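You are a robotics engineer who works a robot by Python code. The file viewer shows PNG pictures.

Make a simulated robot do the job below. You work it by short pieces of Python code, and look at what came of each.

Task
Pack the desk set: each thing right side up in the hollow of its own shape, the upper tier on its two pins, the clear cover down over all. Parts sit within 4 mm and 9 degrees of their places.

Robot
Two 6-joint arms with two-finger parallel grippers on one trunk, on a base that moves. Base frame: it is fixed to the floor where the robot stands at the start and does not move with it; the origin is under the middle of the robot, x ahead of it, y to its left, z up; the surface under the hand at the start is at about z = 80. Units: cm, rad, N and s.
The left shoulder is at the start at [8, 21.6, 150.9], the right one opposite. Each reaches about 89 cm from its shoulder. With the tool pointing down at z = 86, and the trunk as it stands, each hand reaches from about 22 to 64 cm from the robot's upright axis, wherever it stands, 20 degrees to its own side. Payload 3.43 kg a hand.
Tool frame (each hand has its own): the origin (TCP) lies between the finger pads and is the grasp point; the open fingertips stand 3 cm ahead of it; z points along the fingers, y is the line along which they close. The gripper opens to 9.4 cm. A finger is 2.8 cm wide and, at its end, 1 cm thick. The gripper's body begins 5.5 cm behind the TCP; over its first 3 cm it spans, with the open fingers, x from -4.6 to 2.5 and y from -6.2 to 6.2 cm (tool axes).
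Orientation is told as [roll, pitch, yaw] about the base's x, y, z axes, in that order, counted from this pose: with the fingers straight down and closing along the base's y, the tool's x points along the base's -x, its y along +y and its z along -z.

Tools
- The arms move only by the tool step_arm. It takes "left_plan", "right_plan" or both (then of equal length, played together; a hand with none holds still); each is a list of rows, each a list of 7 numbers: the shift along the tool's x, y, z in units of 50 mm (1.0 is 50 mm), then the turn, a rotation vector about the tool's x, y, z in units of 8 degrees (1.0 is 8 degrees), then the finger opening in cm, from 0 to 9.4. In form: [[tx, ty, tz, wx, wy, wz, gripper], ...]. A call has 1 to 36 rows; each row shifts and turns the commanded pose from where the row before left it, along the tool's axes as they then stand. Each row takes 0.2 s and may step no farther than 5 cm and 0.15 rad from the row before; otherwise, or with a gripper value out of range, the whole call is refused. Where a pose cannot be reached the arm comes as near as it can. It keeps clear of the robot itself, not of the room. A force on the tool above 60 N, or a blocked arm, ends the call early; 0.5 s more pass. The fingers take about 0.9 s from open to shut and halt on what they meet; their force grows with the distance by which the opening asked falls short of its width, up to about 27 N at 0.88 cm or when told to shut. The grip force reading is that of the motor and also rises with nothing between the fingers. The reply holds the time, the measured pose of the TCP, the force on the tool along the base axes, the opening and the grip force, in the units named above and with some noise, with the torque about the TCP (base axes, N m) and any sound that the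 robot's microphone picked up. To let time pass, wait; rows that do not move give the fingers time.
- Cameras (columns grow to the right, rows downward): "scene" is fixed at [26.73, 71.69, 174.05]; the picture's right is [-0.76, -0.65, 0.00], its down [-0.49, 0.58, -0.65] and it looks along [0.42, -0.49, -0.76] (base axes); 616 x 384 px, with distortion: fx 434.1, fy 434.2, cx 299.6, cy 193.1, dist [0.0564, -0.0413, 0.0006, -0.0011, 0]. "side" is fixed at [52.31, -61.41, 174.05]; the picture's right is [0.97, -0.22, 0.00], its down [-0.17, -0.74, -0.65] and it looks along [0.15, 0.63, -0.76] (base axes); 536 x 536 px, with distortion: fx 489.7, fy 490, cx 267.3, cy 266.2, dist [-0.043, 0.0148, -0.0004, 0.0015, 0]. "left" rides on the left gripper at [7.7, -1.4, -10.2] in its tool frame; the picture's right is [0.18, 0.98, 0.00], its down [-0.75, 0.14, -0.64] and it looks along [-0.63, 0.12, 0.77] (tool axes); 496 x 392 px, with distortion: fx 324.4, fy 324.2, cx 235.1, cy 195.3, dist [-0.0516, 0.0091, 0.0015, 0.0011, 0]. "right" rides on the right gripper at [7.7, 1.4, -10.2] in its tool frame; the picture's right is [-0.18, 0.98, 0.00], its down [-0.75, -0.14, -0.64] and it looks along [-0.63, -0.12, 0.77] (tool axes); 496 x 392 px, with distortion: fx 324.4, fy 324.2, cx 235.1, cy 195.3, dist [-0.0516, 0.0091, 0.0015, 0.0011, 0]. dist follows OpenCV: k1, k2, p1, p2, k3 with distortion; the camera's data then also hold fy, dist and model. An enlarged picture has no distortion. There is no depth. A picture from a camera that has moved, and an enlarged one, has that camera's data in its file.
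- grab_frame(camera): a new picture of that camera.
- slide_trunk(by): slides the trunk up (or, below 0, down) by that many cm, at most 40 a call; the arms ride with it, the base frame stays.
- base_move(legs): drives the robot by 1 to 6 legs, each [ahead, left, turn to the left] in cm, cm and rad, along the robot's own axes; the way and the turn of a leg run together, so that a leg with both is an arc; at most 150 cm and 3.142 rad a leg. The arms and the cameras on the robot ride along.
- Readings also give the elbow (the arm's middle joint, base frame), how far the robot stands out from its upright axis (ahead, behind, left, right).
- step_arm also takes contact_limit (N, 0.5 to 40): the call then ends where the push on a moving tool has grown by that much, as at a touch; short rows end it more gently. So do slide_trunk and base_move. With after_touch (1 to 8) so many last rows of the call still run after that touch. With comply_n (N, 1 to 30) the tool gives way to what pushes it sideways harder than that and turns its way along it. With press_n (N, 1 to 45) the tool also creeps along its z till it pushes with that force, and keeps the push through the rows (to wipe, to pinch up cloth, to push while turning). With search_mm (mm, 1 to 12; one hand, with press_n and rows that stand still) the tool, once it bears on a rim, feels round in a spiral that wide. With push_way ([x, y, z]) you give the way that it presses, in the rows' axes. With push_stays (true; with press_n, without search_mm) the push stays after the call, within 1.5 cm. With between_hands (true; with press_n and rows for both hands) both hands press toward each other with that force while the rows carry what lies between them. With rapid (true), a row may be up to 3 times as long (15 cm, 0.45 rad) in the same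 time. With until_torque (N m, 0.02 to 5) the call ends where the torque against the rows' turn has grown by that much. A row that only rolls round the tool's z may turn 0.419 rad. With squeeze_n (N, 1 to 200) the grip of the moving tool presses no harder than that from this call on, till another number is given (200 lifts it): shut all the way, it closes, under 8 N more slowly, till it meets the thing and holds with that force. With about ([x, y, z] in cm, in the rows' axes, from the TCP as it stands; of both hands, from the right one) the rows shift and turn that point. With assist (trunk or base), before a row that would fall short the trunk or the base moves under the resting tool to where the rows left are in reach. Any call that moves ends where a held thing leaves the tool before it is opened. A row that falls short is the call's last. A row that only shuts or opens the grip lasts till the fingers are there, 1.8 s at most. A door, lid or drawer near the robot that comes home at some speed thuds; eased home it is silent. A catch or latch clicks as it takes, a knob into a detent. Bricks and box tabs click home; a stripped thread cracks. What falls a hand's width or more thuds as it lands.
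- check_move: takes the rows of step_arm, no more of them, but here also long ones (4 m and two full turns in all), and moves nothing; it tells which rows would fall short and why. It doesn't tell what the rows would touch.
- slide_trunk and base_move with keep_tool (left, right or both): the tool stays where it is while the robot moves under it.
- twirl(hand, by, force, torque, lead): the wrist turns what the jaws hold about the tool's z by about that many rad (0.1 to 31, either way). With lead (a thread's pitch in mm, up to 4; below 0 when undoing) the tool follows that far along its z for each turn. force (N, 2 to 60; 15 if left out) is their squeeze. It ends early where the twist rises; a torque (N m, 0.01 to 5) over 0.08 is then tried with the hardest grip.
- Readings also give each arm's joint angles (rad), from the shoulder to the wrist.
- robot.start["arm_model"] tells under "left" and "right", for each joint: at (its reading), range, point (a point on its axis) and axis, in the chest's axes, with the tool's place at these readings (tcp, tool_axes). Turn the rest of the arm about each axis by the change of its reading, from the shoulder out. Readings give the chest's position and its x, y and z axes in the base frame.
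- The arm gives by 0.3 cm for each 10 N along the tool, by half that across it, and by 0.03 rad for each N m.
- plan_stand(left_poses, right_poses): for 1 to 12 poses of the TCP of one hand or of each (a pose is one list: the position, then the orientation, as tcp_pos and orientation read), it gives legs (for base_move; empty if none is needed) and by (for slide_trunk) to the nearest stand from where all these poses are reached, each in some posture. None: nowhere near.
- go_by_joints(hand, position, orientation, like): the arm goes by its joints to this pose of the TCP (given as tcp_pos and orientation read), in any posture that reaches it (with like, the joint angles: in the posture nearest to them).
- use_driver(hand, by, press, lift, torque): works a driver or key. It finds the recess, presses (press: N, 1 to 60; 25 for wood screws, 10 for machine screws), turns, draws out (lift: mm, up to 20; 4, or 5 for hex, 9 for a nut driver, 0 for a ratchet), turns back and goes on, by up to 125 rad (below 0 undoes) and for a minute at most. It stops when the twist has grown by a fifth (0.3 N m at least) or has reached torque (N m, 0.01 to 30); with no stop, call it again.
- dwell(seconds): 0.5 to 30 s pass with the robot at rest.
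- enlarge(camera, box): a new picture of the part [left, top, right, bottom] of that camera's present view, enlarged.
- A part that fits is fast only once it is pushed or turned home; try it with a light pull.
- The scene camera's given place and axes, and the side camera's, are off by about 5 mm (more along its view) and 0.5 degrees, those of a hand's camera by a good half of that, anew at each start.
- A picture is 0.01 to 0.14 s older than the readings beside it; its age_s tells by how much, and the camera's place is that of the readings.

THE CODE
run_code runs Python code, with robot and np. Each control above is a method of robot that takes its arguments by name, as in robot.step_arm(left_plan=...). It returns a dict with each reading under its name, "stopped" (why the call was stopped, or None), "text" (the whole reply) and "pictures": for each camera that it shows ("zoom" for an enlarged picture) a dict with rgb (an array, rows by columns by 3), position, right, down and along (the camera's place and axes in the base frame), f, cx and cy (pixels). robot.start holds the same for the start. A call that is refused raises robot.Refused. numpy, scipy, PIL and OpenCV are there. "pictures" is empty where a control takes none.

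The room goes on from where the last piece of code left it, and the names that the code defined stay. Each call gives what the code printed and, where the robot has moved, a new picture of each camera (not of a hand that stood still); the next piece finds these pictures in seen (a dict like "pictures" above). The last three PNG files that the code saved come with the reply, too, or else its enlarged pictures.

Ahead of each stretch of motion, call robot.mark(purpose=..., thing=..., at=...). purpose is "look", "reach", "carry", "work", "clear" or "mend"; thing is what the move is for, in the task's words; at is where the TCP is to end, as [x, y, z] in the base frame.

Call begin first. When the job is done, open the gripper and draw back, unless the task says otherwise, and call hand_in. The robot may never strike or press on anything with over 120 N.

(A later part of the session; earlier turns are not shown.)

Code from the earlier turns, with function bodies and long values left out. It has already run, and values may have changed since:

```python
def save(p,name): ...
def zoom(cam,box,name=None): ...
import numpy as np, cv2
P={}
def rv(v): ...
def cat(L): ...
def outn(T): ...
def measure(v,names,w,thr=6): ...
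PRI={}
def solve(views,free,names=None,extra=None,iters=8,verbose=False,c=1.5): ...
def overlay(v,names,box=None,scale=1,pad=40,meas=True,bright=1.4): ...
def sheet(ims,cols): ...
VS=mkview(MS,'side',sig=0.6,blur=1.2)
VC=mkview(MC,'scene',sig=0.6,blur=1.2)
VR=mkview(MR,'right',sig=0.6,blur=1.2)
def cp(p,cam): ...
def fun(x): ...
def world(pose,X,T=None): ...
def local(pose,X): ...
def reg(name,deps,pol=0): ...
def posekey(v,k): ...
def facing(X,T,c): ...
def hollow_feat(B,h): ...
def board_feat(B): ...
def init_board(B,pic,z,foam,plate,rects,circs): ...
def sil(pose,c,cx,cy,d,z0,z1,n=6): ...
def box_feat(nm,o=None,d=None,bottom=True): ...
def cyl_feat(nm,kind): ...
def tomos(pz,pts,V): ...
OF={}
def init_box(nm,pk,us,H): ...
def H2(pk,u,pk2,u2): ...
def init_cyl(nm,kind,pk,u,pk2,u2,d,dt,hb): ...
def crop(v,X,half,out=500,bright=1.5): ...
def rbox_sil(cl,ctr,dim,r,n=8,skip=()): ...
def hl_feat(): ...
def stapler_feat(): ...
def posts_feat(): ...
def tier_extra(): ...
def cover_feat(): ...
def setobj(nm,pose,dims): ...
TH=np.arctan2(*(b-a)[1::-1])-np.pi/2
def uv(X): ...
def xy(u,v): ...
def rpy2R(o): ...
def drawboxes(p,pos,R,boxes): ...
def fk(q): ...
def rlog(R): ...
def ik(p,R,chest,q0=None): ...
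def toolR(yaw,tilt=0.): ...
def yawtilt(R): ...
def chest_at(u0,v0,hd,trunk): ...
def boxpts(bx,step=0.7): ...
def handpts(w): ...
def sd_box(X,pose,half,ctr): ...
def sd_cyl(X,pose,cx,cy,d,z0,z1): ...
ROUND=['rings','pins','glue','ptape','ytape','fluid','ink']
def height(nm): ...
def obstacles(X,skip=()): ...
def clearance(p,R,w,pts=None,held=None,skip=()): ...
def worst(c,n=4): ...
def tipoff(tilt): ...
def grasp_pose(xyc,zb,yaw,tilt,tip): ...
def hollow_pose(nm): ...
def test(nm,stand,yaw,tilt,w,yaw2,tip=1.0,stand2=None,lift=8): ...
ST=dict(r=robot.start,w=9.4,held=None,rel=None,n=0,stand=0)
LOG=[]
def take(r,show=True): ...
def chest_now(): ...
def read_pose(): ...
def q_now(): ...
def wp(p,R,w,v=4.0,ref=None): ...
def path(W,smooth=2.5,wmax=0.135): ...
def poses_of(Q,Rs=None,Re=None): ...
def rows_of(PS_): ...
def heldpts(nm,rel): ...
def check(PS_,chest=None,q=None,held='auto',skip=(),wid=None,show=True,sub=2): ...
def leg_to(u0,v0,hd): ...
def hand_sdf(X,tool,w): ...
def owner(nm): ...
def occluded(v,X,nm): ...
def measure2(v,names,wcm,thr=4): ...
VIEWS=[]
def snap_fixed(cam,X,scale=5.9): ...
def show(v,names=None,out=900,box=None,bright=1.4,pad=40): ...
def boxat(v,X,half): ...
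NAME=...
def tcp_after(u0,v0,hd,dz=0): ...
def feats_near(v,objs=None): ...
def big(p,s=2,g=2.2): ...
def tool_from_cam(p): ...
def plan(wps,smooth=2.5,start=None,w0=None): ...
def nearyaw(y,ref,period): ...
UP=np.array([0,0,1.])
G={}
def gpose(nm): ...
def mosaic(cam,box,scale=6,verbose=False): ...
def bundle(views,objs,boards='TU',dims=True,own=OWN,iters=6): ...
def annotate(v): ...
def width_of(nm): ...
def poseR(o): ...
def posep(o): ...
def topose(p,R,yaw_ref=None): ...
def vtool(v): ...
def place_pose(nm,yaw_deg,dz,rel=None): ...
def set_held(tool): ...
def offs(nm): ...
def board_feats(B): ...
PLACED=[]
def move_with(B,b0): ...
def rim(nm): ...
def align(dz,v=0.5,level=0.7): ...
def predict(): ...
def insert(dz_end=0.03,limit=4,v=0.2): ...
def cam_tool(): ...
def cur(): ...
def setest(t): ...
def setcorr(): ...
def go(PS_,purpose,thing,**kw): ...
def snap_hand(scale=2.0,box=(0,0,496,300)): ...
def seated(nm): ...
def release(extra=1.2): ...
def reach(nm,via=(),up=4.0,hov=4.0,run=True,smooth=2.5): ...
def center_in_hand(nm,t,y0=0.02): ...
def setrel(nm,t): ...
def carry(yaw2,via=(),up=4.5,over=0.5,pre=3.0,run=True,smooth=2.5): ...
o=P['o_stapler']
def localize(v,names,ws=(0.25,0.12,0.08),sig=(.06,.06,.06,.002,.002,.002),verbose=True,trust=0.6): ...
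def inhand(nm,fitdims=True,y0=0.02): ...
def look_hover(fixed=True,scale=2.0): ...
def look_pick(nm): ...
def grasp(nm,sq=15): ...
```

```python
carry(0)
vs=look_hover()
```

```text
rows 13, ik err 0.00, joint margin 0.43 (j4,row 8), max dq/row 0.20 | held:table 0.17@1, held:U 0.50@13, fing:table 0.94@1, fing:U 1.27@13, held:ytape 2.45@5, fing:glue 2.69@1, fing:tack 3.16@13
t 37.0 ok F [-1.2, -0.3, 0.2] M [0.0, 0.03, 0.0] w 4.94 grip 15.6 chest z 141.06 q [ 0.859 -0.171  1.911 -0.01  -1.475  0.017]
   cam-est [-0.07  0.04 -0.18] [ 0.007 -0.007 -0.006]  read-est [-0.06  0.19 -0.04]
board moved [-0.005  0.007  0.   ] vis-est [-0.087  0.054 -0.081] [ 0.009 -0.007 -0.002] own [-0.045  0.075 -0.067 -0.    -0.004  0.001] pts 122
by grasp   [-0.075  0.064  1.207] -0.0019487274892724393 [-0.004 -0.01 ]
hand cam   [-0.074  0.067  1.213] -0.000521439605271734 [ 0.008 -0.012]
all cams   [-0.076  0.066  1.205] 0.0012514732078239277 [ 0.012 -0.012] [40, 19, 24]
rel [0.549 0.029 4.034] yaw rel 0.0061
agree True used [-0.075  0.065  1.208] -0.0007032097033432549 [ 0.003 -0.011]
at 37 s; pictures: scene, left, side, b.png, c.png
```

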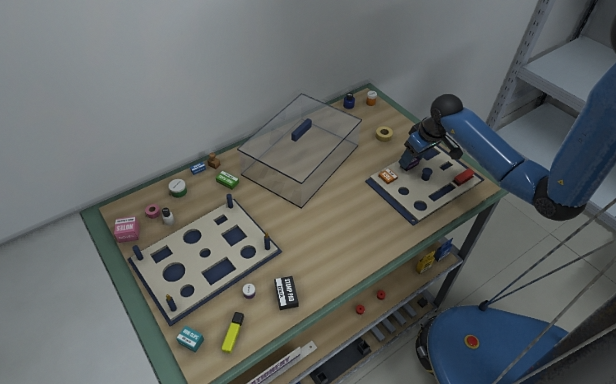

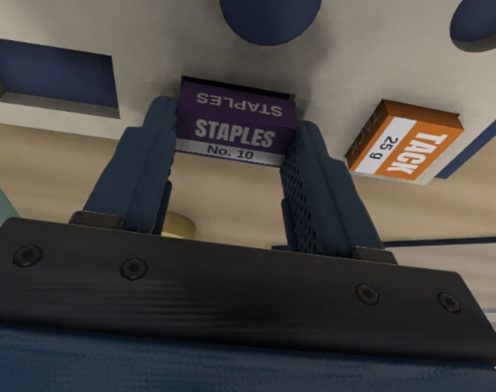

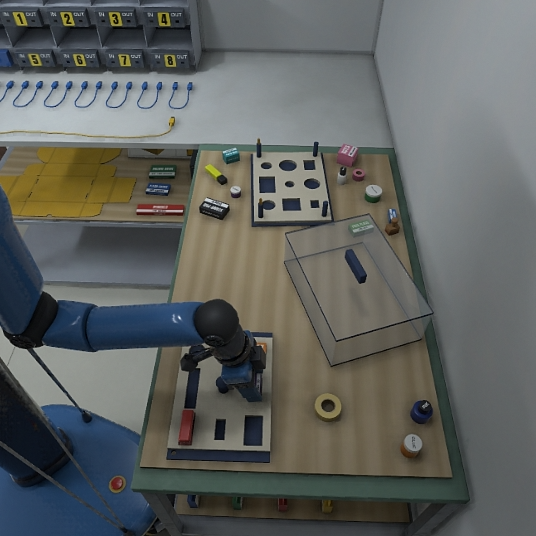

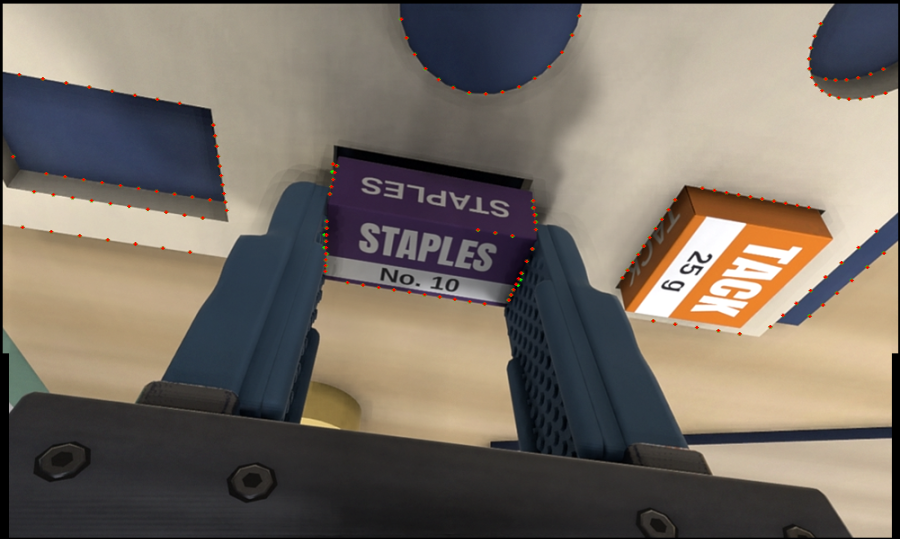

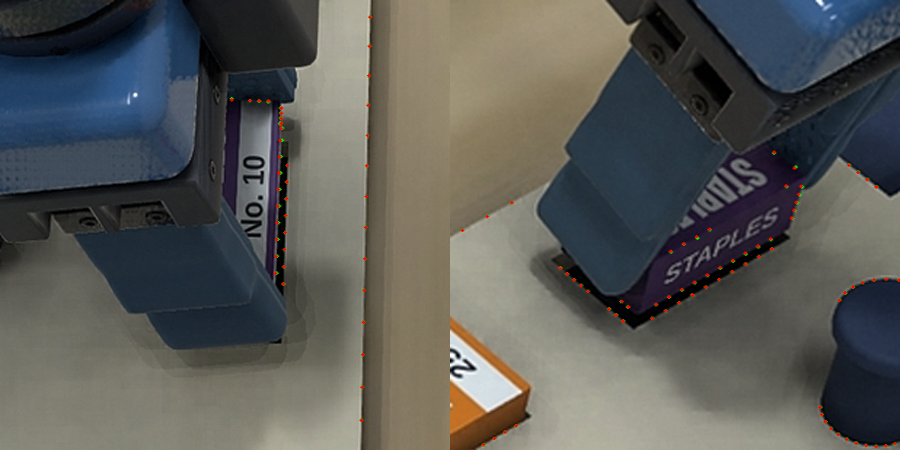

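```python
def tipheight():
    F=np.array([[x,y,3.] for x in (-1.35,1.35) for y in (-1,1)])*[1,ST['r']['left_width']/2+0.5,1]
    return ((F-ST['rel'][0])@ST['rel'][1])[:,2].min()
def insert(dz_end=None,limit=4,v=0.2):
    nm=ST['held']; t=cur(); set_held(t); d,dy,z=offs(nm); y=np.degrees(yawtilt(t[1])[0]-TH)
    if dz_end is None: dz_end=max(0.02,rim(nm)-tipheight()+0.04)
    def tgt(dz):
        p,R=place_pose(nm,y,dz); e=rlog(R@t[1].T); e[:2]*=0.5; R2=rv(e)@t[1]; return p+(R-R2)@ST['rel'][0],R2
    over=d[2]-rim(nm); W=[]
    if over>0.02: W.append((*tgt(rim(nm)+over*0.5),0,0.25))
    W.append((*tgt(dz_end),0,v))
    PP=plan(W,smooth=0.8,start=t); r=go(PP,'carry',NAME[nm],contact_limit=limit); predict(); return r
def seated(nm):
    X,hy,B=hollow_pose(nm); v=snap_hand(); v['w']=max(v['w'],ST['vg']['w']); set_held(cur()); bf=[f for f in board_feats(B) if not f.startswith('h_'+nm)]
    localize(v,bf,ws=(0.2,0.08),sig=(.06,.06,.06,.003,.003,.003),verbose=False,trust=0.8); t=vtool(v); set_held(t); setest(t); d0,dy0,z0=offs(nm); print('by grasp',d0,round(dy0,4),z0)
    k='o_'+nm; o0=P[k].copy(); PRI[k]=(o0,np.array([.1,.1,.02,.1,.02,.02]))
    for w in (0.15,0.07): measure2(v,OF[nm],w); solve([v],{k:[0,1,3,4,5] if nm in ROUND else None},names=OF[nm])
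    PRI.pop(k); d,dy,z=offs(nm); print('hand cam',d,round(dy,4),z); save(show(v,out=760,bright=1.6),'a.png'); P[k][:]=o0
    ST['seated']=max(d[2],d0[2])<0.3 and np.abs(d0[:2]).max()<0.2; return ST['seated']
insert(); print(seated('staples'))
```

```text
t 38.9 ok F [0.1, 0.1, -0.4] M [-0.01, -0.01, 0.03] w 4.94 grip 14.7 chest z 141.05 q [ 0.866 -0.173  1.874  0.002 -1.435  0.014]
   cam-est [ 0.07  0.05 -0.08] [-0.008 -0.001 -0.002]  read-est [ 0.14  0.13 -0.04]
   now off [-0.     0.     0.053] yaw -0.0000 tilt [ 0.001 -0.006] over rim -0.73
by grasp [-0.001 -0.022  0.011] -0.0001 [0. 0.]
hand cam [-0.05  -0.023 -0.083] 0.0008 [ 0.036 -0.002]
True
at 39 s; pictures: scene, left, side, a.png
```

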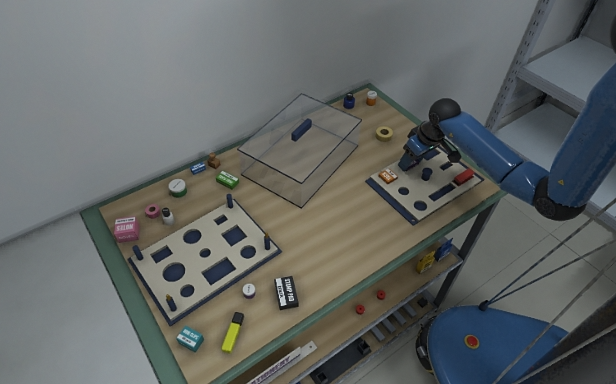

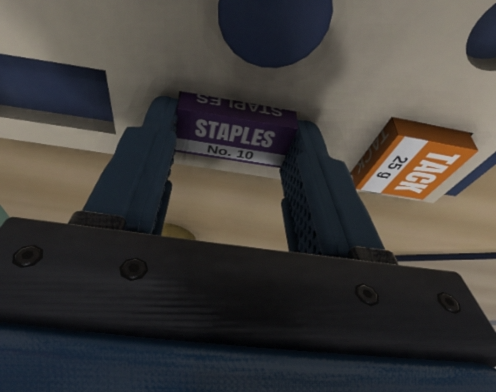

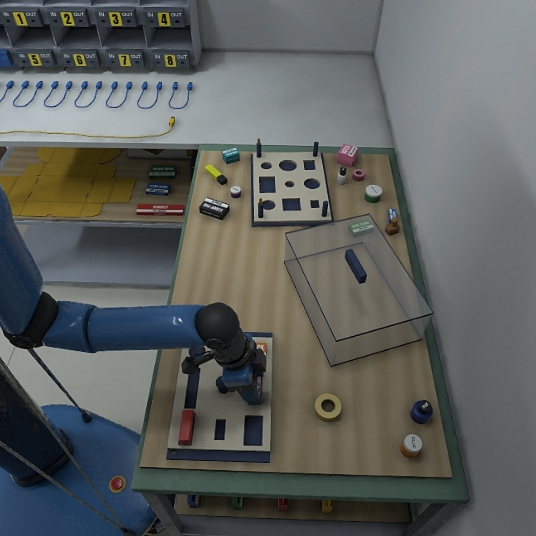

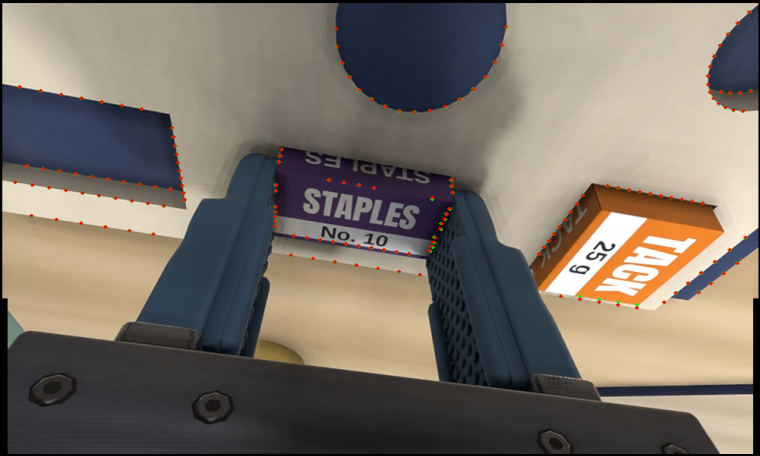

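```python
release()
moved=set(PLACED)
def prune():
    for u in [VS,VC,VR]+VIEWS:
        for f in list(u['meas']):
            if owner(f) in moved or (f.startswith('h_') and f.split('_')[1] in moved and u not in (VS,VC,VR) and False): del u['meas'][f]
for u in [VS,VC,VR]+VIEWS:
    for f in list(u['meas']):
        if owner(f) in moved or len(u['meas'][f][0])<4: del u['meas'][f]
old={k:P[k].copy() for k in P}; tv=vtool(VIEWS[-1])
sd=bundle([VS,VC,VR]+VIEWS,[n for n in OF if n not in moved],own=np.array([.06,.06,.06,.001,.001,.001]),iters=5)
for k in ['side','scene','left','zt','T','U']: print(k,P[k],(P[k]-old[k]).round(4),sd[k])
print(np.array([P[u['own']] for u in VIEWS]).std(0),np.array([P[u['own']] for u in VIEWS]).mean(0))
move_with('U',old['U']); t=vtool(VIEWS[-1]); print(t[0]-tv[0]); setest(t)
def scan(nm,which,stand,yaws,tilt,w,tip,placed=()):
    ch=chest_at(*stand); X=posep(P['o_'+nm]) if which=='pick' else hollow_pose(nm)[0]; sv={n:P['o_'+n].copy() for n in placed}
    for n in placed: Xh,hy,B=hollow_pose(n); P['o_'+n][:4]=[Xh[0],Xh[1],hy,Xh[2]]
    for y in yaws:
        p,R=grasp_pose(X,X[2],TH+np.radians(y),np.radians(tilt),tip); q,e,m,pts=ik(p,R,ch); q2,e2,m2,_=ik(p+UP*7,R,ch,q)
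        cl=clearance(p,R,w,pts,skip=(nm,)); cl={k:v for k,v in cl.items() if k not in('fing:table','fing:T','fing:U')}
        print('%-7s%-6s%4d'%(nm,which,y),q.round(2),'e %.2f m %.2f@%d lift %.2f@%d |'%(e,m.min(),m.argmin(),m2.min(),m2.argmin()),worst(cl,3))
    for n in placed: P['o_'+n][:]=sv[n]
SRl=(5.26,-8.94,-50.3,-19); SM=(5.3,33.7,-50,-19)
scan('ink','pick',SRl,(-15,0,15),20,5.3,1.3)
scan('ink','place',SM,(-45,-20,30,40,50,60,75),20,5.0,1.3)
```

```text
t 39.7 ok F [-0.2, -0.2, 0.3] M [0.0, 0.03, 0.0] w 6.09 grip 0.1 chest z 141.05 q [ 0.864 -0.173  1.873  0.002 -1.435  0.014]
   cam-est [ 0.09  0.03 -0.08] [-0.001  0.    -0.001]  read-est [ 0.16  0.12 -0.03]
n 7295 median |r| 0.19 frac>3 0.03 it 4
side [-0.122  0.415 -0.275  0.002 -0.     0.003] [-0.02   0.038  0.118 -0.    -0.001 -0.001] [0.046 0.073 0.08  0.    0.001 0.001]
scene [ 0.048 -0.026 -0.315 -0.006 -0.002  0.003] [-0.147 -0.017  0.102  0.    -0.001 -0.001] [0.078 0.077 0.086 0.    0.001 0.001]
left [ 0.055  0.274  0.578 -0.002 -0.003 -0.   ] [ 0.006  0.002  0.085 -0.    -0.002 -0.   ] [0.026 0.073 0.078 0.    0.001 0.001]
zt [80.911] [-0.085] [0.104]
T [82.477 41.801 -0.193 82.311  0.     0.   ] [ 0.119  0.005 -0.001 -0.084  0.     0.   ] [0.055 0.032 0.001 0.104]
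U [ 53.583 -16.203  -0.25   82.094   0.      0.   ] [ 0.067  0.037 -0.001 -0.087  0.     0.   ] [0.026 0.026 0.001 0.103]
[0.04  0.055 0.047 0.001 0.001 0.001] [ 0.     0.002  0.002 -0.    -0.    -0.   ]
[-0.006  0.012 -0.036]
ink    pick   -15 [ 0.83  0.85  0.64  0.08 -1.16 -0.24] e 0.00 m 0.61@2 lift 0.61@4 | fing:glue 1.92, fing:wall 4.23, body:wall 4.91
ink    pick     0 [ 0.8   0.84  0.66 -0.03 -1.16  0.08] e 0.00 m 0.63@2 lift 0.61@4 | fing:glue 1.61, body:glue 5.00, fing:wall 5.11
ink    pick    15 [ 0.77  0.87  0.6  -0.14 -1.15  0.4 ] e 0.00 m 0.57@2 lift 0.61@4 | fing:glue 1.92, fing:wall 4.23, body:wall 4.91
ink    place  -45 [ 1.36  0.02  1.97  0.35 -1.86 -1.15] e 0.00 m 0.14@4 lift -0.07@4 | fing:post 0.16, body:post 3.36, fing:pad 6.80
ink    place  -20 [ 1.31 -0.05  2.05  0.25 -1.74 -0.71] e 0.00 m 0.27@4 lift 0.04@4 | fing:post 0.27, body:post 2.63, fing:rings 7.63
ink    place   30 [ 1.11 -0.09  2.09 -0.1  -1.66  0.26] e 0.00 m 0.34@4 lift 0.11@4 | fing:post 0.07, body:post 1.37, fing:rings 5.26
ink    place   40 [ 1.07 -0.08  2.08 -0.17 -1.69  0.45] e 0.00 m 0.32@4 lift 0.09@4 | fing:post 0.47, body:post 1.35, fing:rings 5.12
ink    place   50 [ 1.04 -0.06  2.06 -0.23 -1.72  0.64] e 0.00 m 0.28@4 lift 0.06@4 | fing:post 1.07, body:post 1.35, fing:rings 5.20
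ink    place   60 [ 1.01 -0.03  2.03 -0.28 -1.77  0.82] e 0.00 m 0.24@4 lift 0.02@4 | body:post 1.35, fing:post 1.73, fing:rings 5.43
ink    place   75 [ 0.98  0.01  1.98 -0.34 -1.84  1.08] e 0.00 m 0.16@4 lift -0.05@4 | body:post 1.35, fing:post 1.89, fing:rings 5.44
at 40 s; pictures: scene, left, side
```

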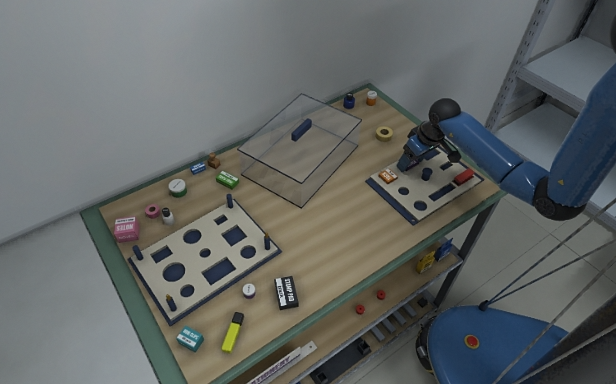

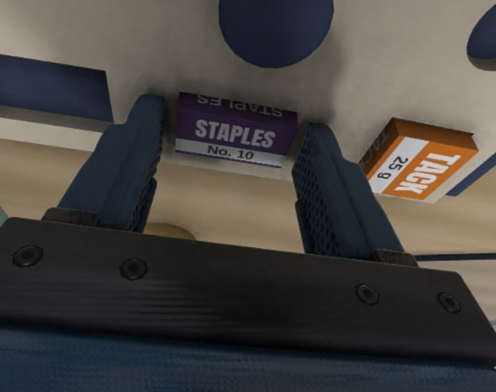

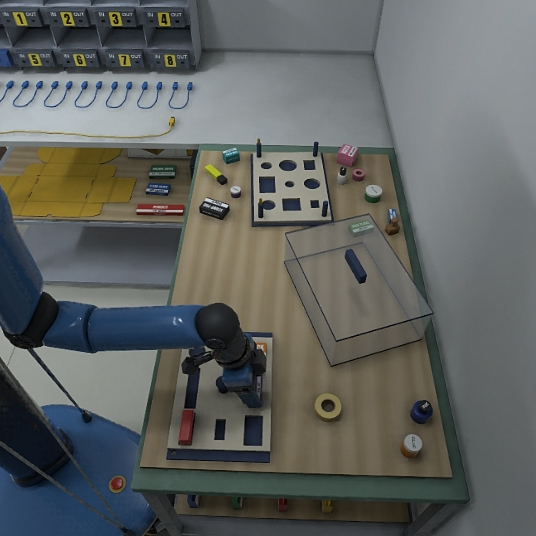

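```python
def after_body_move(r):
    ST['r']=r; LOG.append({k:v for k,v in r.items() if k!='pictures'}); c,R=chest_now()
    print('t',r['t'],'STOPPED '+str(r['stopped']) if r['stopped'] else 'ok','stand',uv(c).round(2),round(np.degrees(np.arctan2(R[1,0],R[0,0])-TH),2),'chest z',c[2],'w',r['left_width'],'F',r['left_ft_force'])
    known=('t:','left_','right_','trunk travel','robot x','stands out','chest ','left joints allow')
    for l in r['text'].split('\n'):
        if l.strip() and not l.startswith(known): print('  >',l)
    p,Rr=cam_tool(); return p,Rr
def trunk(by,purpose,thing):
    p0,R0_=cur(); robot.mark(purpose=purpose,thing=thing,at=[round(float(x),2) for x in p0+UP*by])
    p,R=after_body_move(robot.slide_trunk(by=by)); print('   cam-est',(p-p0-UP*by).round(2)); setest((p0+UP*by,R0_))
    if np.linalg.norm(p-cur()[0])>0.25: setest((p,R))
def drive(u0,v0,hd,purpose,thing):
    robot.mark(purpose=purpose,thing=thing,at=tcp_after(u0,v0,hd)); t=after_body_move(robot.base_move(legs=[leg_to(u0,v0,hd)])); ST['stand']+=1; setest(t)
G['ink']=dict(yaw=0,tilt=22,tip=1.5,w=5.4)
reach('ink',up=4.0,hov=4.5+8)
trunk(-8,'reach',NAME['ink'])
v=look_pick('ink')
```

```text
rows 13, ik err 0.00, joint margin 0.41 (j4,row 5), max dq/row 0.19 | fing:U 0.20@1, fing:staples 0.52@1, fing:table 1.39@1, fing:tack 2.19@1, fing:cover 3.84@7, fing:knob 3.87@1, fing:wall 5.03@13
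t 43.1 ok F [1.1, 0.0, -0.2] M [0.0, -0.01, 0.0] w 5.44 grip 0.0 chest z 141.05 q [ 0.805  0.794  0.853 -0.035 -1.267  0.079]
   cam-est [0.05 0.08 0.08] [0.004 0.001 0.001]  read-est [ 0.2   0.23 -0.13]
t 44.6 ok stand [ 5.34 -9.08] -50.32 chest z 132.78 w 5.44 F [0.2, 0.0, 0.5]
   cam-est [ 0.15 -0.08 -0.02]
n 64 median |r| 0.52 frac>3 0.047 it 6
vis-est [0.144 0.046 0.048] [ 0.005 -0.004  0.001] own [ 0.109  0.036 -0.051  0.002 -0.001 -0.   ]
thing vs map [-0.    -0.005  0.   ] pts 49
at 45 s; pictures: scene, right, left, side, b.png
```

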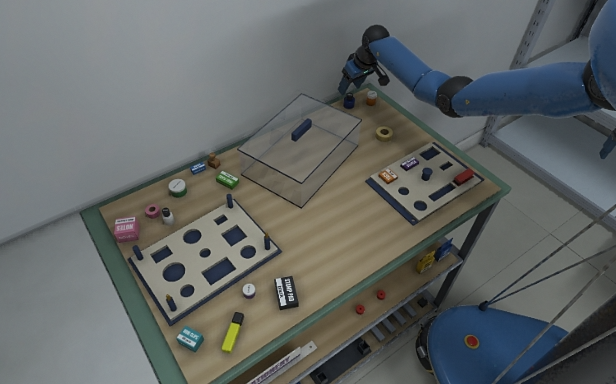

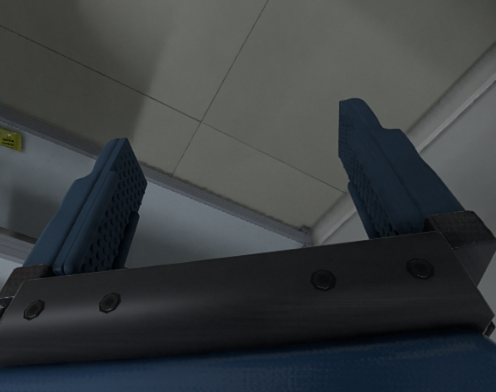

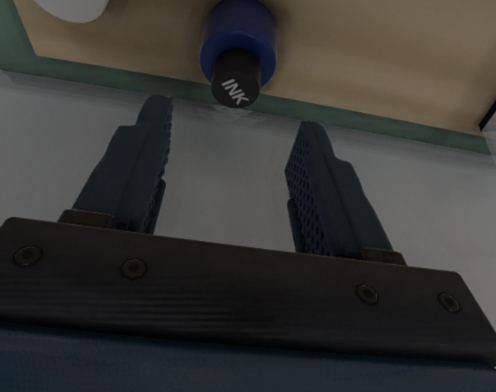

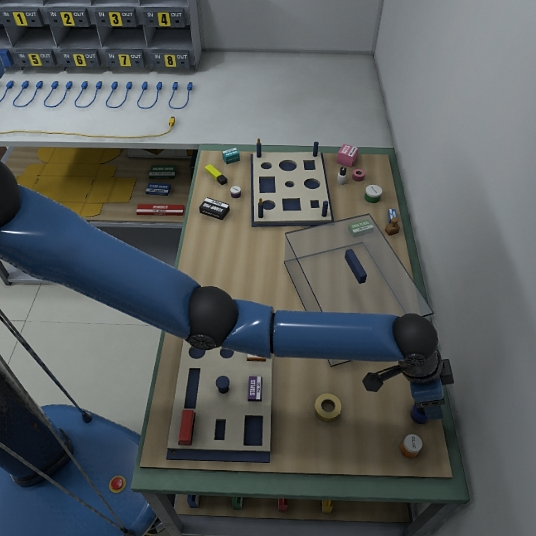

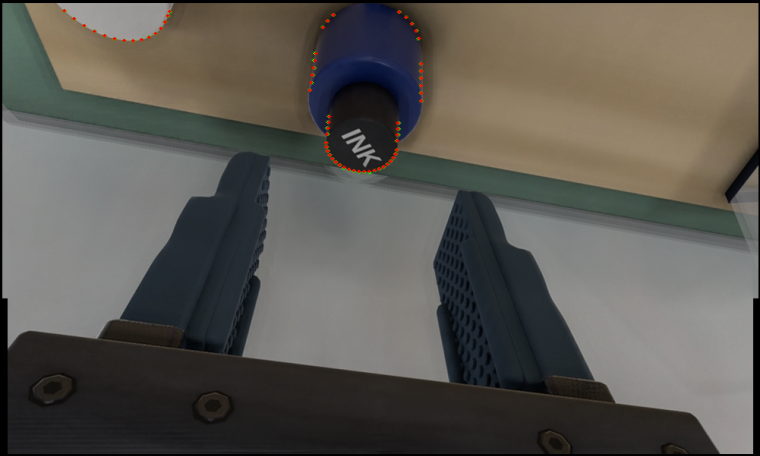

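```python
grasp('ink'); vg=inhand('ink')
def U3(u,v,z): return np.r_[xy(u,v),z]
def TR(yaw,tilt): return toolR(TH+np.radians(yaw),np.radians(tilt))
p0,Rs=cur()
PP=plan([(p0+UP*5.5,Rs,0,2.5),(U3(80,-7,94),TR(10,26),0,4.2),(U3(59,2,95),TR(45,30),0,4.2)]); q,*_=check(PP)
# clearance of the drive
def check_drive(pose,q,u0,v0,w=None):
    c,R=chest_now(); D=np.r_[xy(u0,v0)-c[:2],0]; best={}; hp=heldpts(ST['held'],ST['rel']) if ST['held'] else None; pts=fk(q)[2]@R.T+c
    for s in np.linspace(0,1,40):
        for k,v in clearance(pose[0]+D*s,pose[1],w or ST['r']['left_width'],pts+D*s,hp,(ST['held'],)).items(): best[k]=min(v,best.get(k,99))
    print('drive:',worst(best,5)); return best
check_drive(PP[-1],q,5.3,33.7);
```

```text
rows 5, ik err 0.00, joint margin 0.66 (j2,row 5), max dq/row 0.06 | fing:ink 0.80@3, fing:table 1.43@5, fing:glue 1.61@5, fing:wall 4.90@1, body:glue 5.07@5, body:ink 5.51@5, body:wall 5.73@1
t 47.6 ok F [-0.3, 0.7, 0.0] M [0.0, 0.02, 0.04] w 3.66 grip 13.2 chest z 132.78 q [ 0.805  0.813  0.686 -0.03  -1.115  0.084]
   cam-est [-0.03 -0.1  -0.1 ] [-0.002  0.002 -0.001]  read-est [ 0.08 -0.04 -0.07]
   expected width 3.74
n 36 median |r| 0.44 frac>3 0.111 it 2
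vis-est [-0.021 -0.073 -0.147] [-0.002  0.005 -0.001]
n 56 median |r| 0.65 frac>3 0.107 it 5
moved [ 0.006 -0.023  0.   ] dims [3.749 4.514 2.256 3.17 ] was [3.737 4.499 2.238 3.17 ] sd [0.008 0.003]
rel [1.175 0.07  4.465] yaw rel 0.2577
rows 14, ik err 0.00, joint margin 0.14 (j4,row 14), max dq/row 0.26 | held:table 0.19@1, fing:table 1.46@1, fing:glue 2.33@1, held:glue 3.94@4, held:wall 5.03@2, fing:wall 5.04@2, body:glue 5.13@1
drive: held:post 1.92, fing:post 4.12, fing:cover 5.17, held:knob 5.99, held:cover 6.20
at 48 s; pictures: scene, left, side, a.png
```

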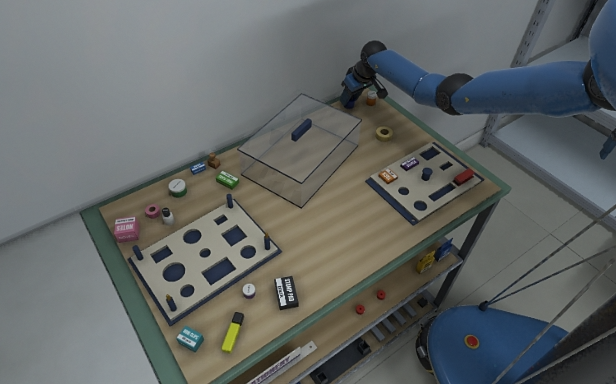

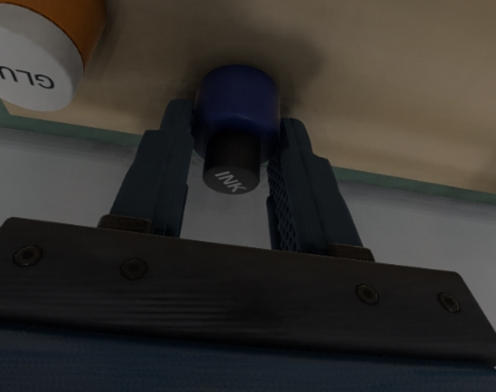

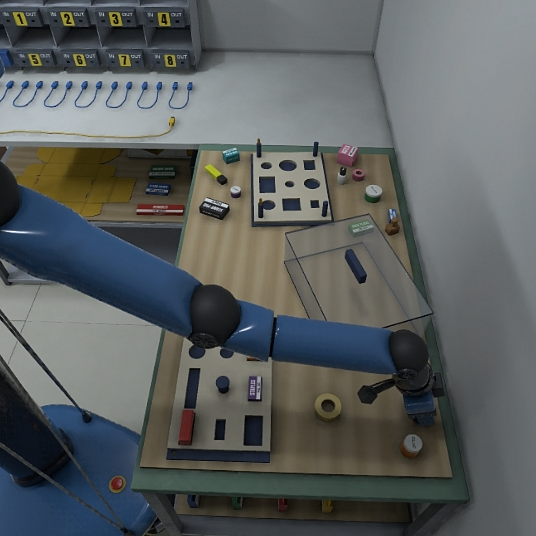

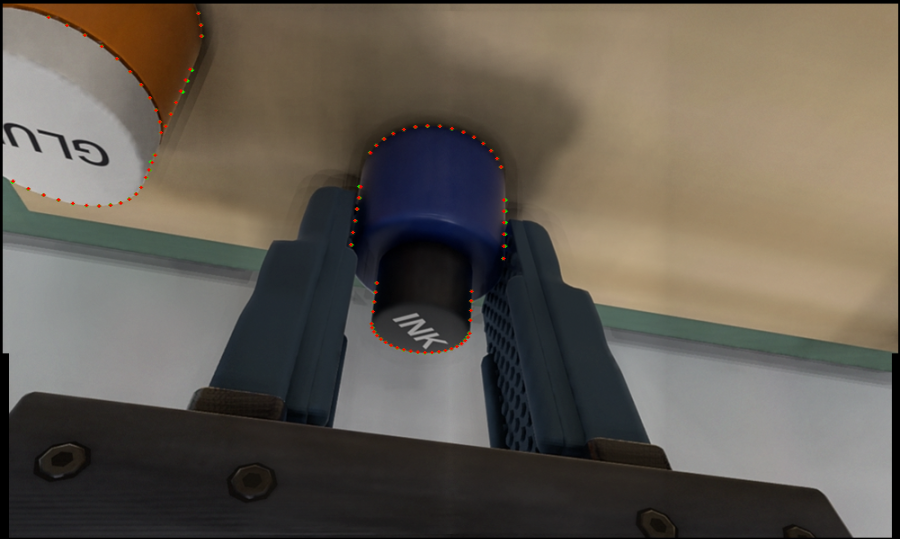

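```python
go(PP,'carry',NAME['ink'])
drive(5.3,33.7,-50,'carry',NAME['ink'])
PP=carry(55,up=0,pre=5.5,run=False)
zoom('scene',[330,270,616,384],'c_w2')
```

```text
t 50.7 ok F [-0.2, -0.4, -0.7] M [0.0, 0.04, 0.02] w 3.66 grip 13.3 chest z 132.78 q [ 0.73  -0.171  2.393 -0.433 -1.862  0.728]
   cam-est [-0.09  0.05  0.07] [ 0.002  0.    -0.004]  read-est [-0.04  0.17  0.09]
t 54.3 ok stand [ 5.31 33.72] -50.06 chest z 132.82 w 3.66 F [-1.0, -0.3, -0.7]
rows 9, ik err 0.00, joint margin 0.12 (j4,row 3), max dq/row 0.12 | held:post 0.15@3, held:T 0.50@9, fing:post 1.43@9, fing:T 1.77@9, held:table 1.90@9, body:post 2.67@9, fing:table 3.17@9
at 54 s; pictures: scene, right, left, side, c_w2.png
```

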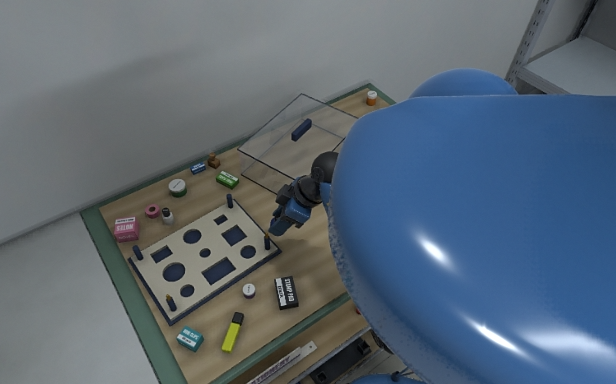

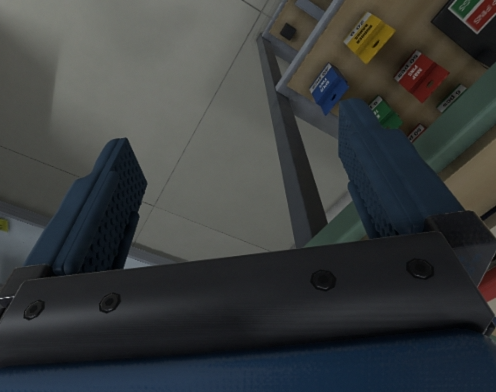

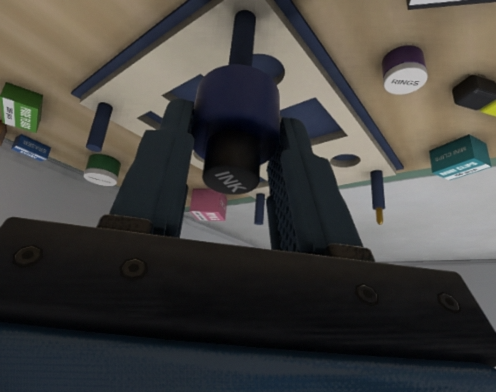

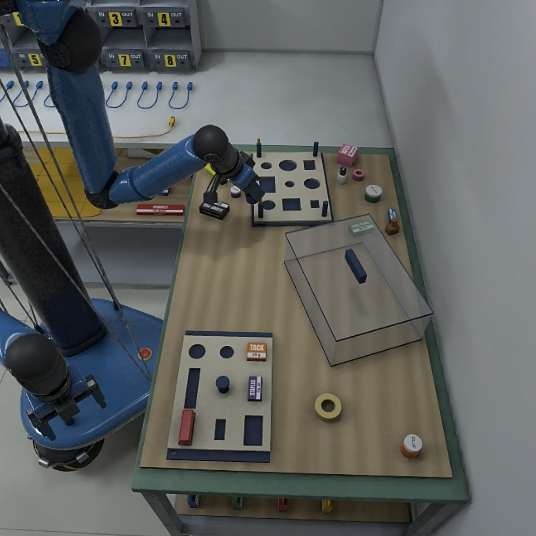

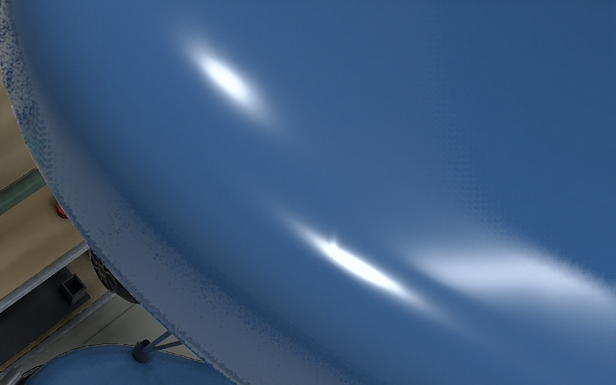

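```python
v=snap_hand(); set_held(cur()); localize(v,feats_near(v,[n for n in OF if n!='ink']),ws=(0.4,0.2,0.1),sig=(.15,.15,.15,.003,.003,.003),trust=0); t=vtool(v); print('vis-est',t[0]-cur()[0],rlog(t[1]@cur()[1].T)); setest(t)
p,R=place_pose('ink',55,rim('ink')+0.5)
PP=carry(55,up=0,via=[(p+UP*8.2,rv([0,0,0])@TR(55,27))],pre=4,run=False,smooth=2.0)
save(show(v,out=900),'a.png')
```

```text
n 843 median |r| 0.46 frac>3 0.033 it 2
vis-est [-0.068  0.039 -0.007] [ 0.003 -0.001  0.   ]
rows 9, ik err 0.00, joint margin 0.11 (j4,row 3), max dq/row 0.10 | held:T 0.50@9, fing:post 1.43@9, held:post 1.54@3, fing:T 1.77@9, held:table 1.90@9, body:post 2.67@9, fing:table 3.17@9
at 54 s; pictures: a.png
```

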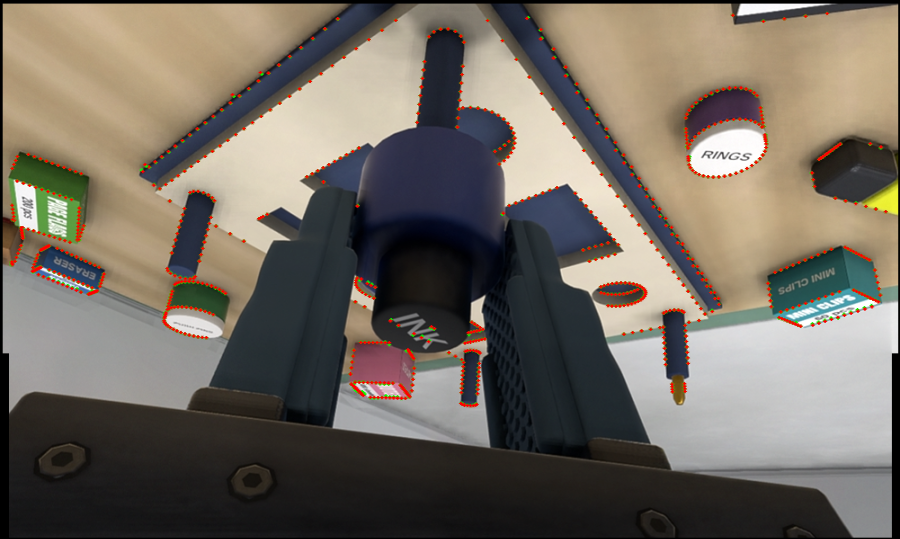

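```python
def look_hover(cams=('side','scene'),scale=2.0,wts=(0.35,0.15,0.5)):
    nm=ST['held']; X,hy,B=hollow_pose(nm); v=snap_hand(scale); set_held(cur()); bf=board_feats(B); vs=[v]; k='o_'+nm
    for cam in cams: vs.append(snap_fixed(cam,X+UP))
    for u in vs: u['w']=max(u['w'],ST['vg']['w'])
    b0=P[B].copy(); PRI[B]=(b0,np.array([.05,.05,.003,1,1,1])); m=P[v['own']]*[.5,.5,.5,.1,.1,.1]; P[v['own']][:]=m; PRI[v['own']]=(m.copy(),np.array([.1,.1,.1,.003,.003,.003]))
    for w in (0.25,0.12,0.07):
        for u in vs: measure2(u,bf,w if u is v else max(w,0.12))
        sd=solve(vs,{B:[0,1,2],v['own']:None},names=bf); t=vtool(v); set_held(t)
        for u in vs: u['tool']=t
    PRI.pop(B); move_with(B,b0)
    print('board moved',(P[B]-b0)[:3],'vis-est',t[0]-cur()[0],rlog(t[1]@cur()[1].T),'own',P[v['own']],'pts',[sum(len(u['meas'][f][0]) for f in bf) for u in vs]); setest(t); print('by grasp  ',*offs(nm))
    o0=P[k].copy(); PRI[k]=(o0,np.array([.1,.1,.02,.03,.01,.01])); fr={k:[0,1,3,4,5] if nm in ROUND else None}
    for w in (0.12,0.07): measure2(v,OF[nm],w); sd=solve([v],fr,names=OF[nm])
    print('hand cam  ',*offs(nm)); o1=P[k].copy(); PRI[k]=(o0,np.array([.1,.1,.02,.08,.01,.01]))
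    if cams:
        for w in (0.18,0.1):
            for u in vs[1:]: measure2(u,OF[nm],w)
            sd=solve(vs,fr,names=OF[nm])
        print('all cams  ',*offs(nm),[sum(len(u['meas'][f][0]) for f in OF[nm]) for u in vs])
    o2=P[k].copy(); PRI.pop(k); ST['ests']=(o0,o1,o2)
    save(show(v,out=900,bright=1.6),'b.png')
    if cams: save(sheet([show(u,out=500,box=boxat(u,X+UP*2,5),bright=1.6) for u in vs[1:]],2),'c.png')
    spread=np.abs(np.array([o0,o1,o2])-o0).max(0); ST['agree']=spread[[0,1]].max()<0.05 and spread[2]<0.012
    useest(wts); return vs
def useest(w):
    nm=ST['held']; P['o_'+nm][:]=sum(a*b for a,b in zip(w,ST['ests'])); setrel(nm,cur()); print('agree',ST['agree'],'used',*offs(nm))
go(PP,'carry',NAME['ink'])
vs=look_hover()
```

```text
t 56.4 ok F [0.2, -0.2, -0.9] M [0.03, 0.0, -0.02] w 3.66 grip 13.3 chest z 132.77 q [ 1.019 -0.056  2.065 -0.272 -1.733  0.737]
   cam-est [ 0.02 -0.05  0.11] [-0.005 -0.003  0.002]  read-est [0.03 0.09 0.11]
board moved [-0.002 -0.002 -0.   ] vis-est [ 0.02  -0.079  0.08 ] [-0.003 -0.003  0.002] own [-0.026 -0.058 -0.002  0.001 -0.001 -0.001] pts [244, 315, 258]
by grasp   [ 0.055 -0.085  1.467] 0 [-0.004  0.003]
hand cam   [ 0.052 -0.063  1.46 ] 0 [-0.    -0.001]
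all cams   [ 0.042 -0.085  1.496] 0 [-0.007 -0.01 ] [40, 15, 19]
rel [1.172 0.077 4.452] yaw rel 0.2577
agree True used [ 0.048 -0.082  1.481] 0 [-0.005 -0.004]
at 56 s; pictures: scene, left, side, b.png, c.png
```

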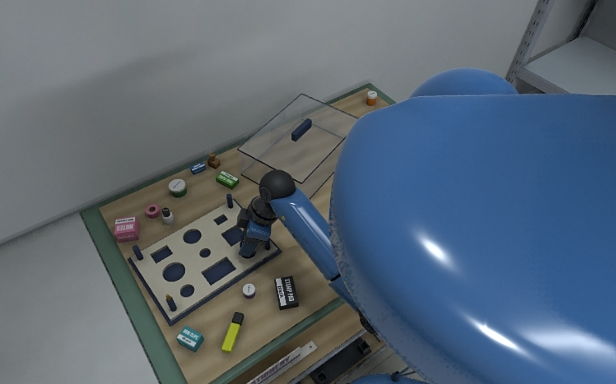

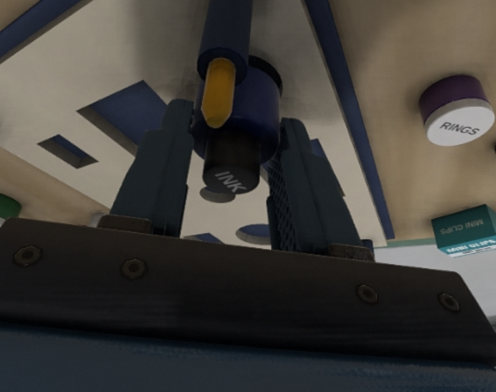

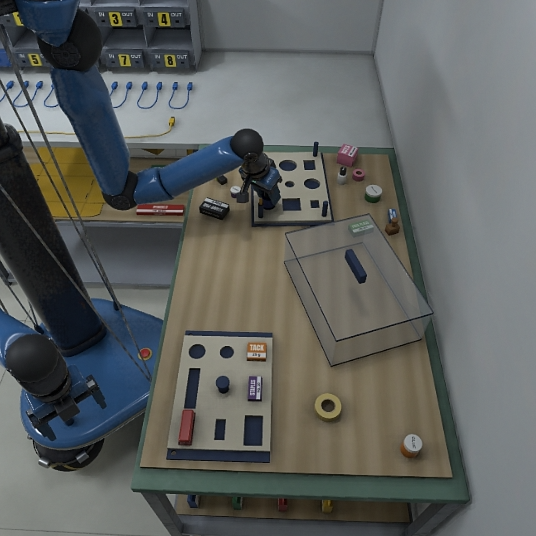

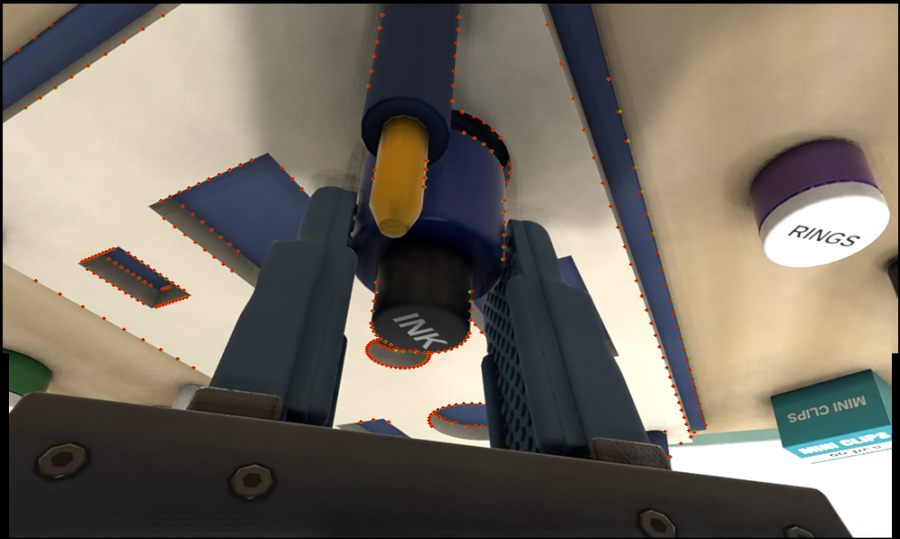

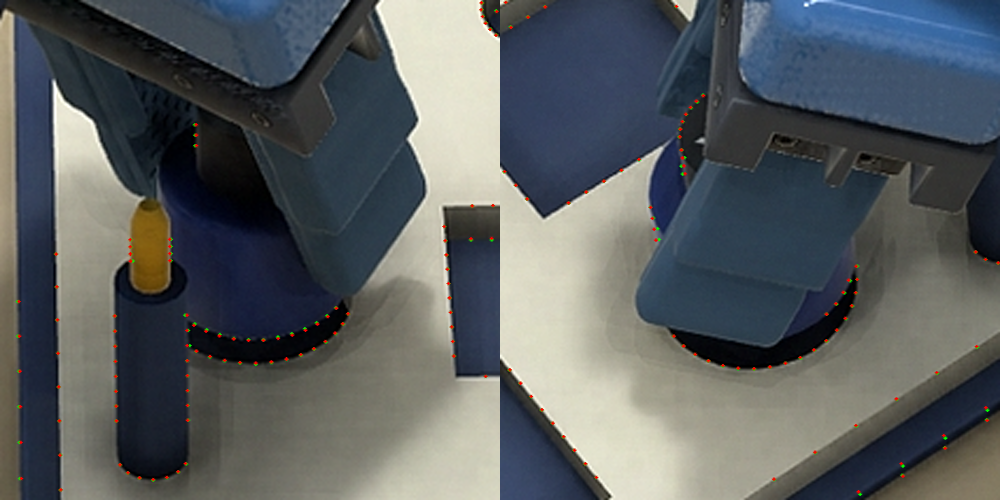

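```python
insert(); print(seated('ink'))
SM=(5.31,33.72,-50.06,-18)
scan('fluid','pick',SM,(0,20,40),15,4.2,1.5)
scan('fluid','place',SM,(0,20),15,3.8,1.5,placed=['ink'])
scan('pins','pick',SM,(0,14,30),24,6.0,1.1)
scan('pins','place',SM,(0,14),24,5.6,1.1,placed=['ink','fluid'])
scan('notes','pick',SM,(66.2,),27,6.4,1.4)
scan('notes','pick',SM,(-23.8,),33,6.4,1.4)
scan('notes','place',SM,(3.6,93.6),27,6.0,1.4,placed=['ink','fluid','pins'])
scan('stamp','pick',SM,(-15,0),28,3.4,2.4)
scan('eraser','pick',SM,(-1.5,),30,5.4,0.75)
scan('ptape','pick',SM,(10,25),22,5,0.8)
scan('flags','pick',SM,(-68,),12,7.3,0.85)
scan('flags','place',SM,(0.3,),12,7.0,0.85)
```

```text
t 58.4 ok F [-0.1, -0.2, -0.4] M [0.02, -0.01, -0.02] w 3.66 grip 13.5 chest z 132.77 q [ 1.023 -0.068  2.032 -0.271 -1.686  0.747]
   cam-est [ 0.01 -0.08 -0.01] [-0.001 -0.001 -0.001]  read-est [ 0.1   0.12 -0.09]
   now off [-0.   -0.    0.02] yaw 0.0000 tilt [-0.002 -0.002] over rim -0.87
by grasp [ 0.008  0.025 -0.003] 0 [-0.006 -0.005]
hand cam [-0.029  0.032  0.021] 0 [ 0.003 -0.017]
True
fluid  pick     0 [ 1.29  0.63  1.05  0.11 -1.44 -0.42] e 0.00 m 0.57@4 lift 0.37@4 | fing:ptape 1.73, fing:notes 3.89, fing:pins 5.28
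fluid  pick    20 [ 1.26  0.61  1.08  0.01 -1.43 -0.04] e 0.00 m 0.58@4 lift 0.38@4 | fing:ptape 2.54, fing:notes 4.23, fing:pins 4.68
fluid  pick    40 [ 1.22  0.63  1.05 -0.09 -1.43  0.35] e 0.00 m 0.57@4 lift 0.37@4 | fing:ptape 2.06, fing:pins 4.58, fing:notes 4.90
fluid  place    0 [ 1.38  0.19  1.75  0.13 -1.71 -0.47] e 0.00 m 0.30@4 lift 0.09@4 | fing:ink 4.97, body:ink 5.68, body:post 8.35
fluid  place   20 [ 1.33  0.17  1.77  0.03 -1.68 -0.1 ] e 0.00 m 0.32@4 lift 0.11@4 | fing:ink 5.44, body:ink 5.83, body:post 6.70
pins   pick     0 [ 1.16  0.75  0.78  0.13 -1.13 -0.31] e 0.00 m 0.71@0 lift 0.65@4 | fing:eraser 2.75, fing:ptape 2.99, body:fluid 4.27
pins   pick    14 [ 1.12  0.74  0.81  0.   -1.13 -0.  ] e 0.00 m 0.75@0 lift 0.65@4 | fing:eraser 2.91, body:post 2.98, fing:ptape 3.09
pins   pick    30 [ 1.08  0.75  0.78 -0.14 -1.13  0.35] e 0.00 m 0.74@2 lift 0.64@4 | fing:eraser 2.86, body:post 3.15, fing:ptape 3.31
pins   place    0 [ 1.35  0.27  1.6   0.19 -1.49 -0.45] e 0.00 m 0.52@4 lift 0.32@4 | body:fluid 3.42, fing:fluid 3.52, body:ink 6.09
pins   place   14 [ 1.3   0.25  1.62  0.07 -1.46 -0.18] e 0.00 m 0.55@4 lift 0.34@4 | fing:fluid 3.09, body:fluid 3.41, body:ink 4.00
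notes  pick    66 [ 1.28  0.84  0.61 -0.35 -1.12  0.85] e 0.00 m 0.57@2 lift 0.59@0 | fing:ptape 3.12, fing:post 3.69, body:fluid 3.99
notes  pick   -23 [ 1.53  1.01  0.22  0.6  -1.01 -1.34] e 0.20 m 0.18@2 lift -5.11@1 | fing:ptape 2.27, body:post 2.80, fing:fluid 4.16
notes  place    3 [ 1.19 -0.    1.93  0.12 -1.47 -0.24] e 0.00 m 0.53@4 lift 0.31@4 | body:post 2.62, fing:fluid 2.70, fing:ink 3.54
notes  place   93 [ 0.91  0.23  1.64 -0.49 -1.85  1.45] e 0.00 m 0.16@4 lift -0.02@4 | fing:ink 0.05, body:cover 2.22, body:post 2.93
stamp  pick   -15 [ 0.97  0.78  0.74  0.19 -1.07 -0.42] e 0.00 m 0.70@2 lift 0.71@4 | fing:eraser 0.56, body:cover 1.40, fing:wall 3.23
stamp  pick     0 [ 0.93  0.76  0.79  0.03 -1.06 -0.07] e 0.00 m 0.76@2 lift 0.72@4 | fing:eraser 0.57, body:cover 1.50, fing:wall 3.85
eraser pick    -1 [ 1.02  0.81  0.63  0.11 -0.92 -0.21] e 0.00 m 0.59@2 lift 0.83@4 | fing:stamp -0.34, fing:pins 2.55, fing:wall 3.03
ptape  pick    10 [ 1.29  0.76  0.76  0.1  -1.15 -0.26] e 0.00 m 0.58@0 lift 0.58@0 | fing:notes 0.80, fing:fluid 2.07, fing:pins 3.01
ptape  pick    25 [ 1.25  0.75  0.78 -0.02 -1.15  0.06] e 0.00 m 0.62@0 lift 0.62@0 | fing:notes 0.84, fing:fluid 2.88, fing:pins 3.10
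flags  pick   -68 [ 1.    0.78  0.76  0.2  -1.49 -1.33] e 0.00 m 0.52@4 lift 0.30@4 | fing:stamp 1.50, body:cover 2.15, fing:cover 2.61
flags  place    0 [-0.16  0.81  0.71 -0.18 -1.42  1.06] e 0.00 m 0.59@4 lift 0.36@4 | fing:staples 1.16, fing:knob 4.21, body:knob 5.73
at 58 s; pictures: scene, left, side, a.png
```

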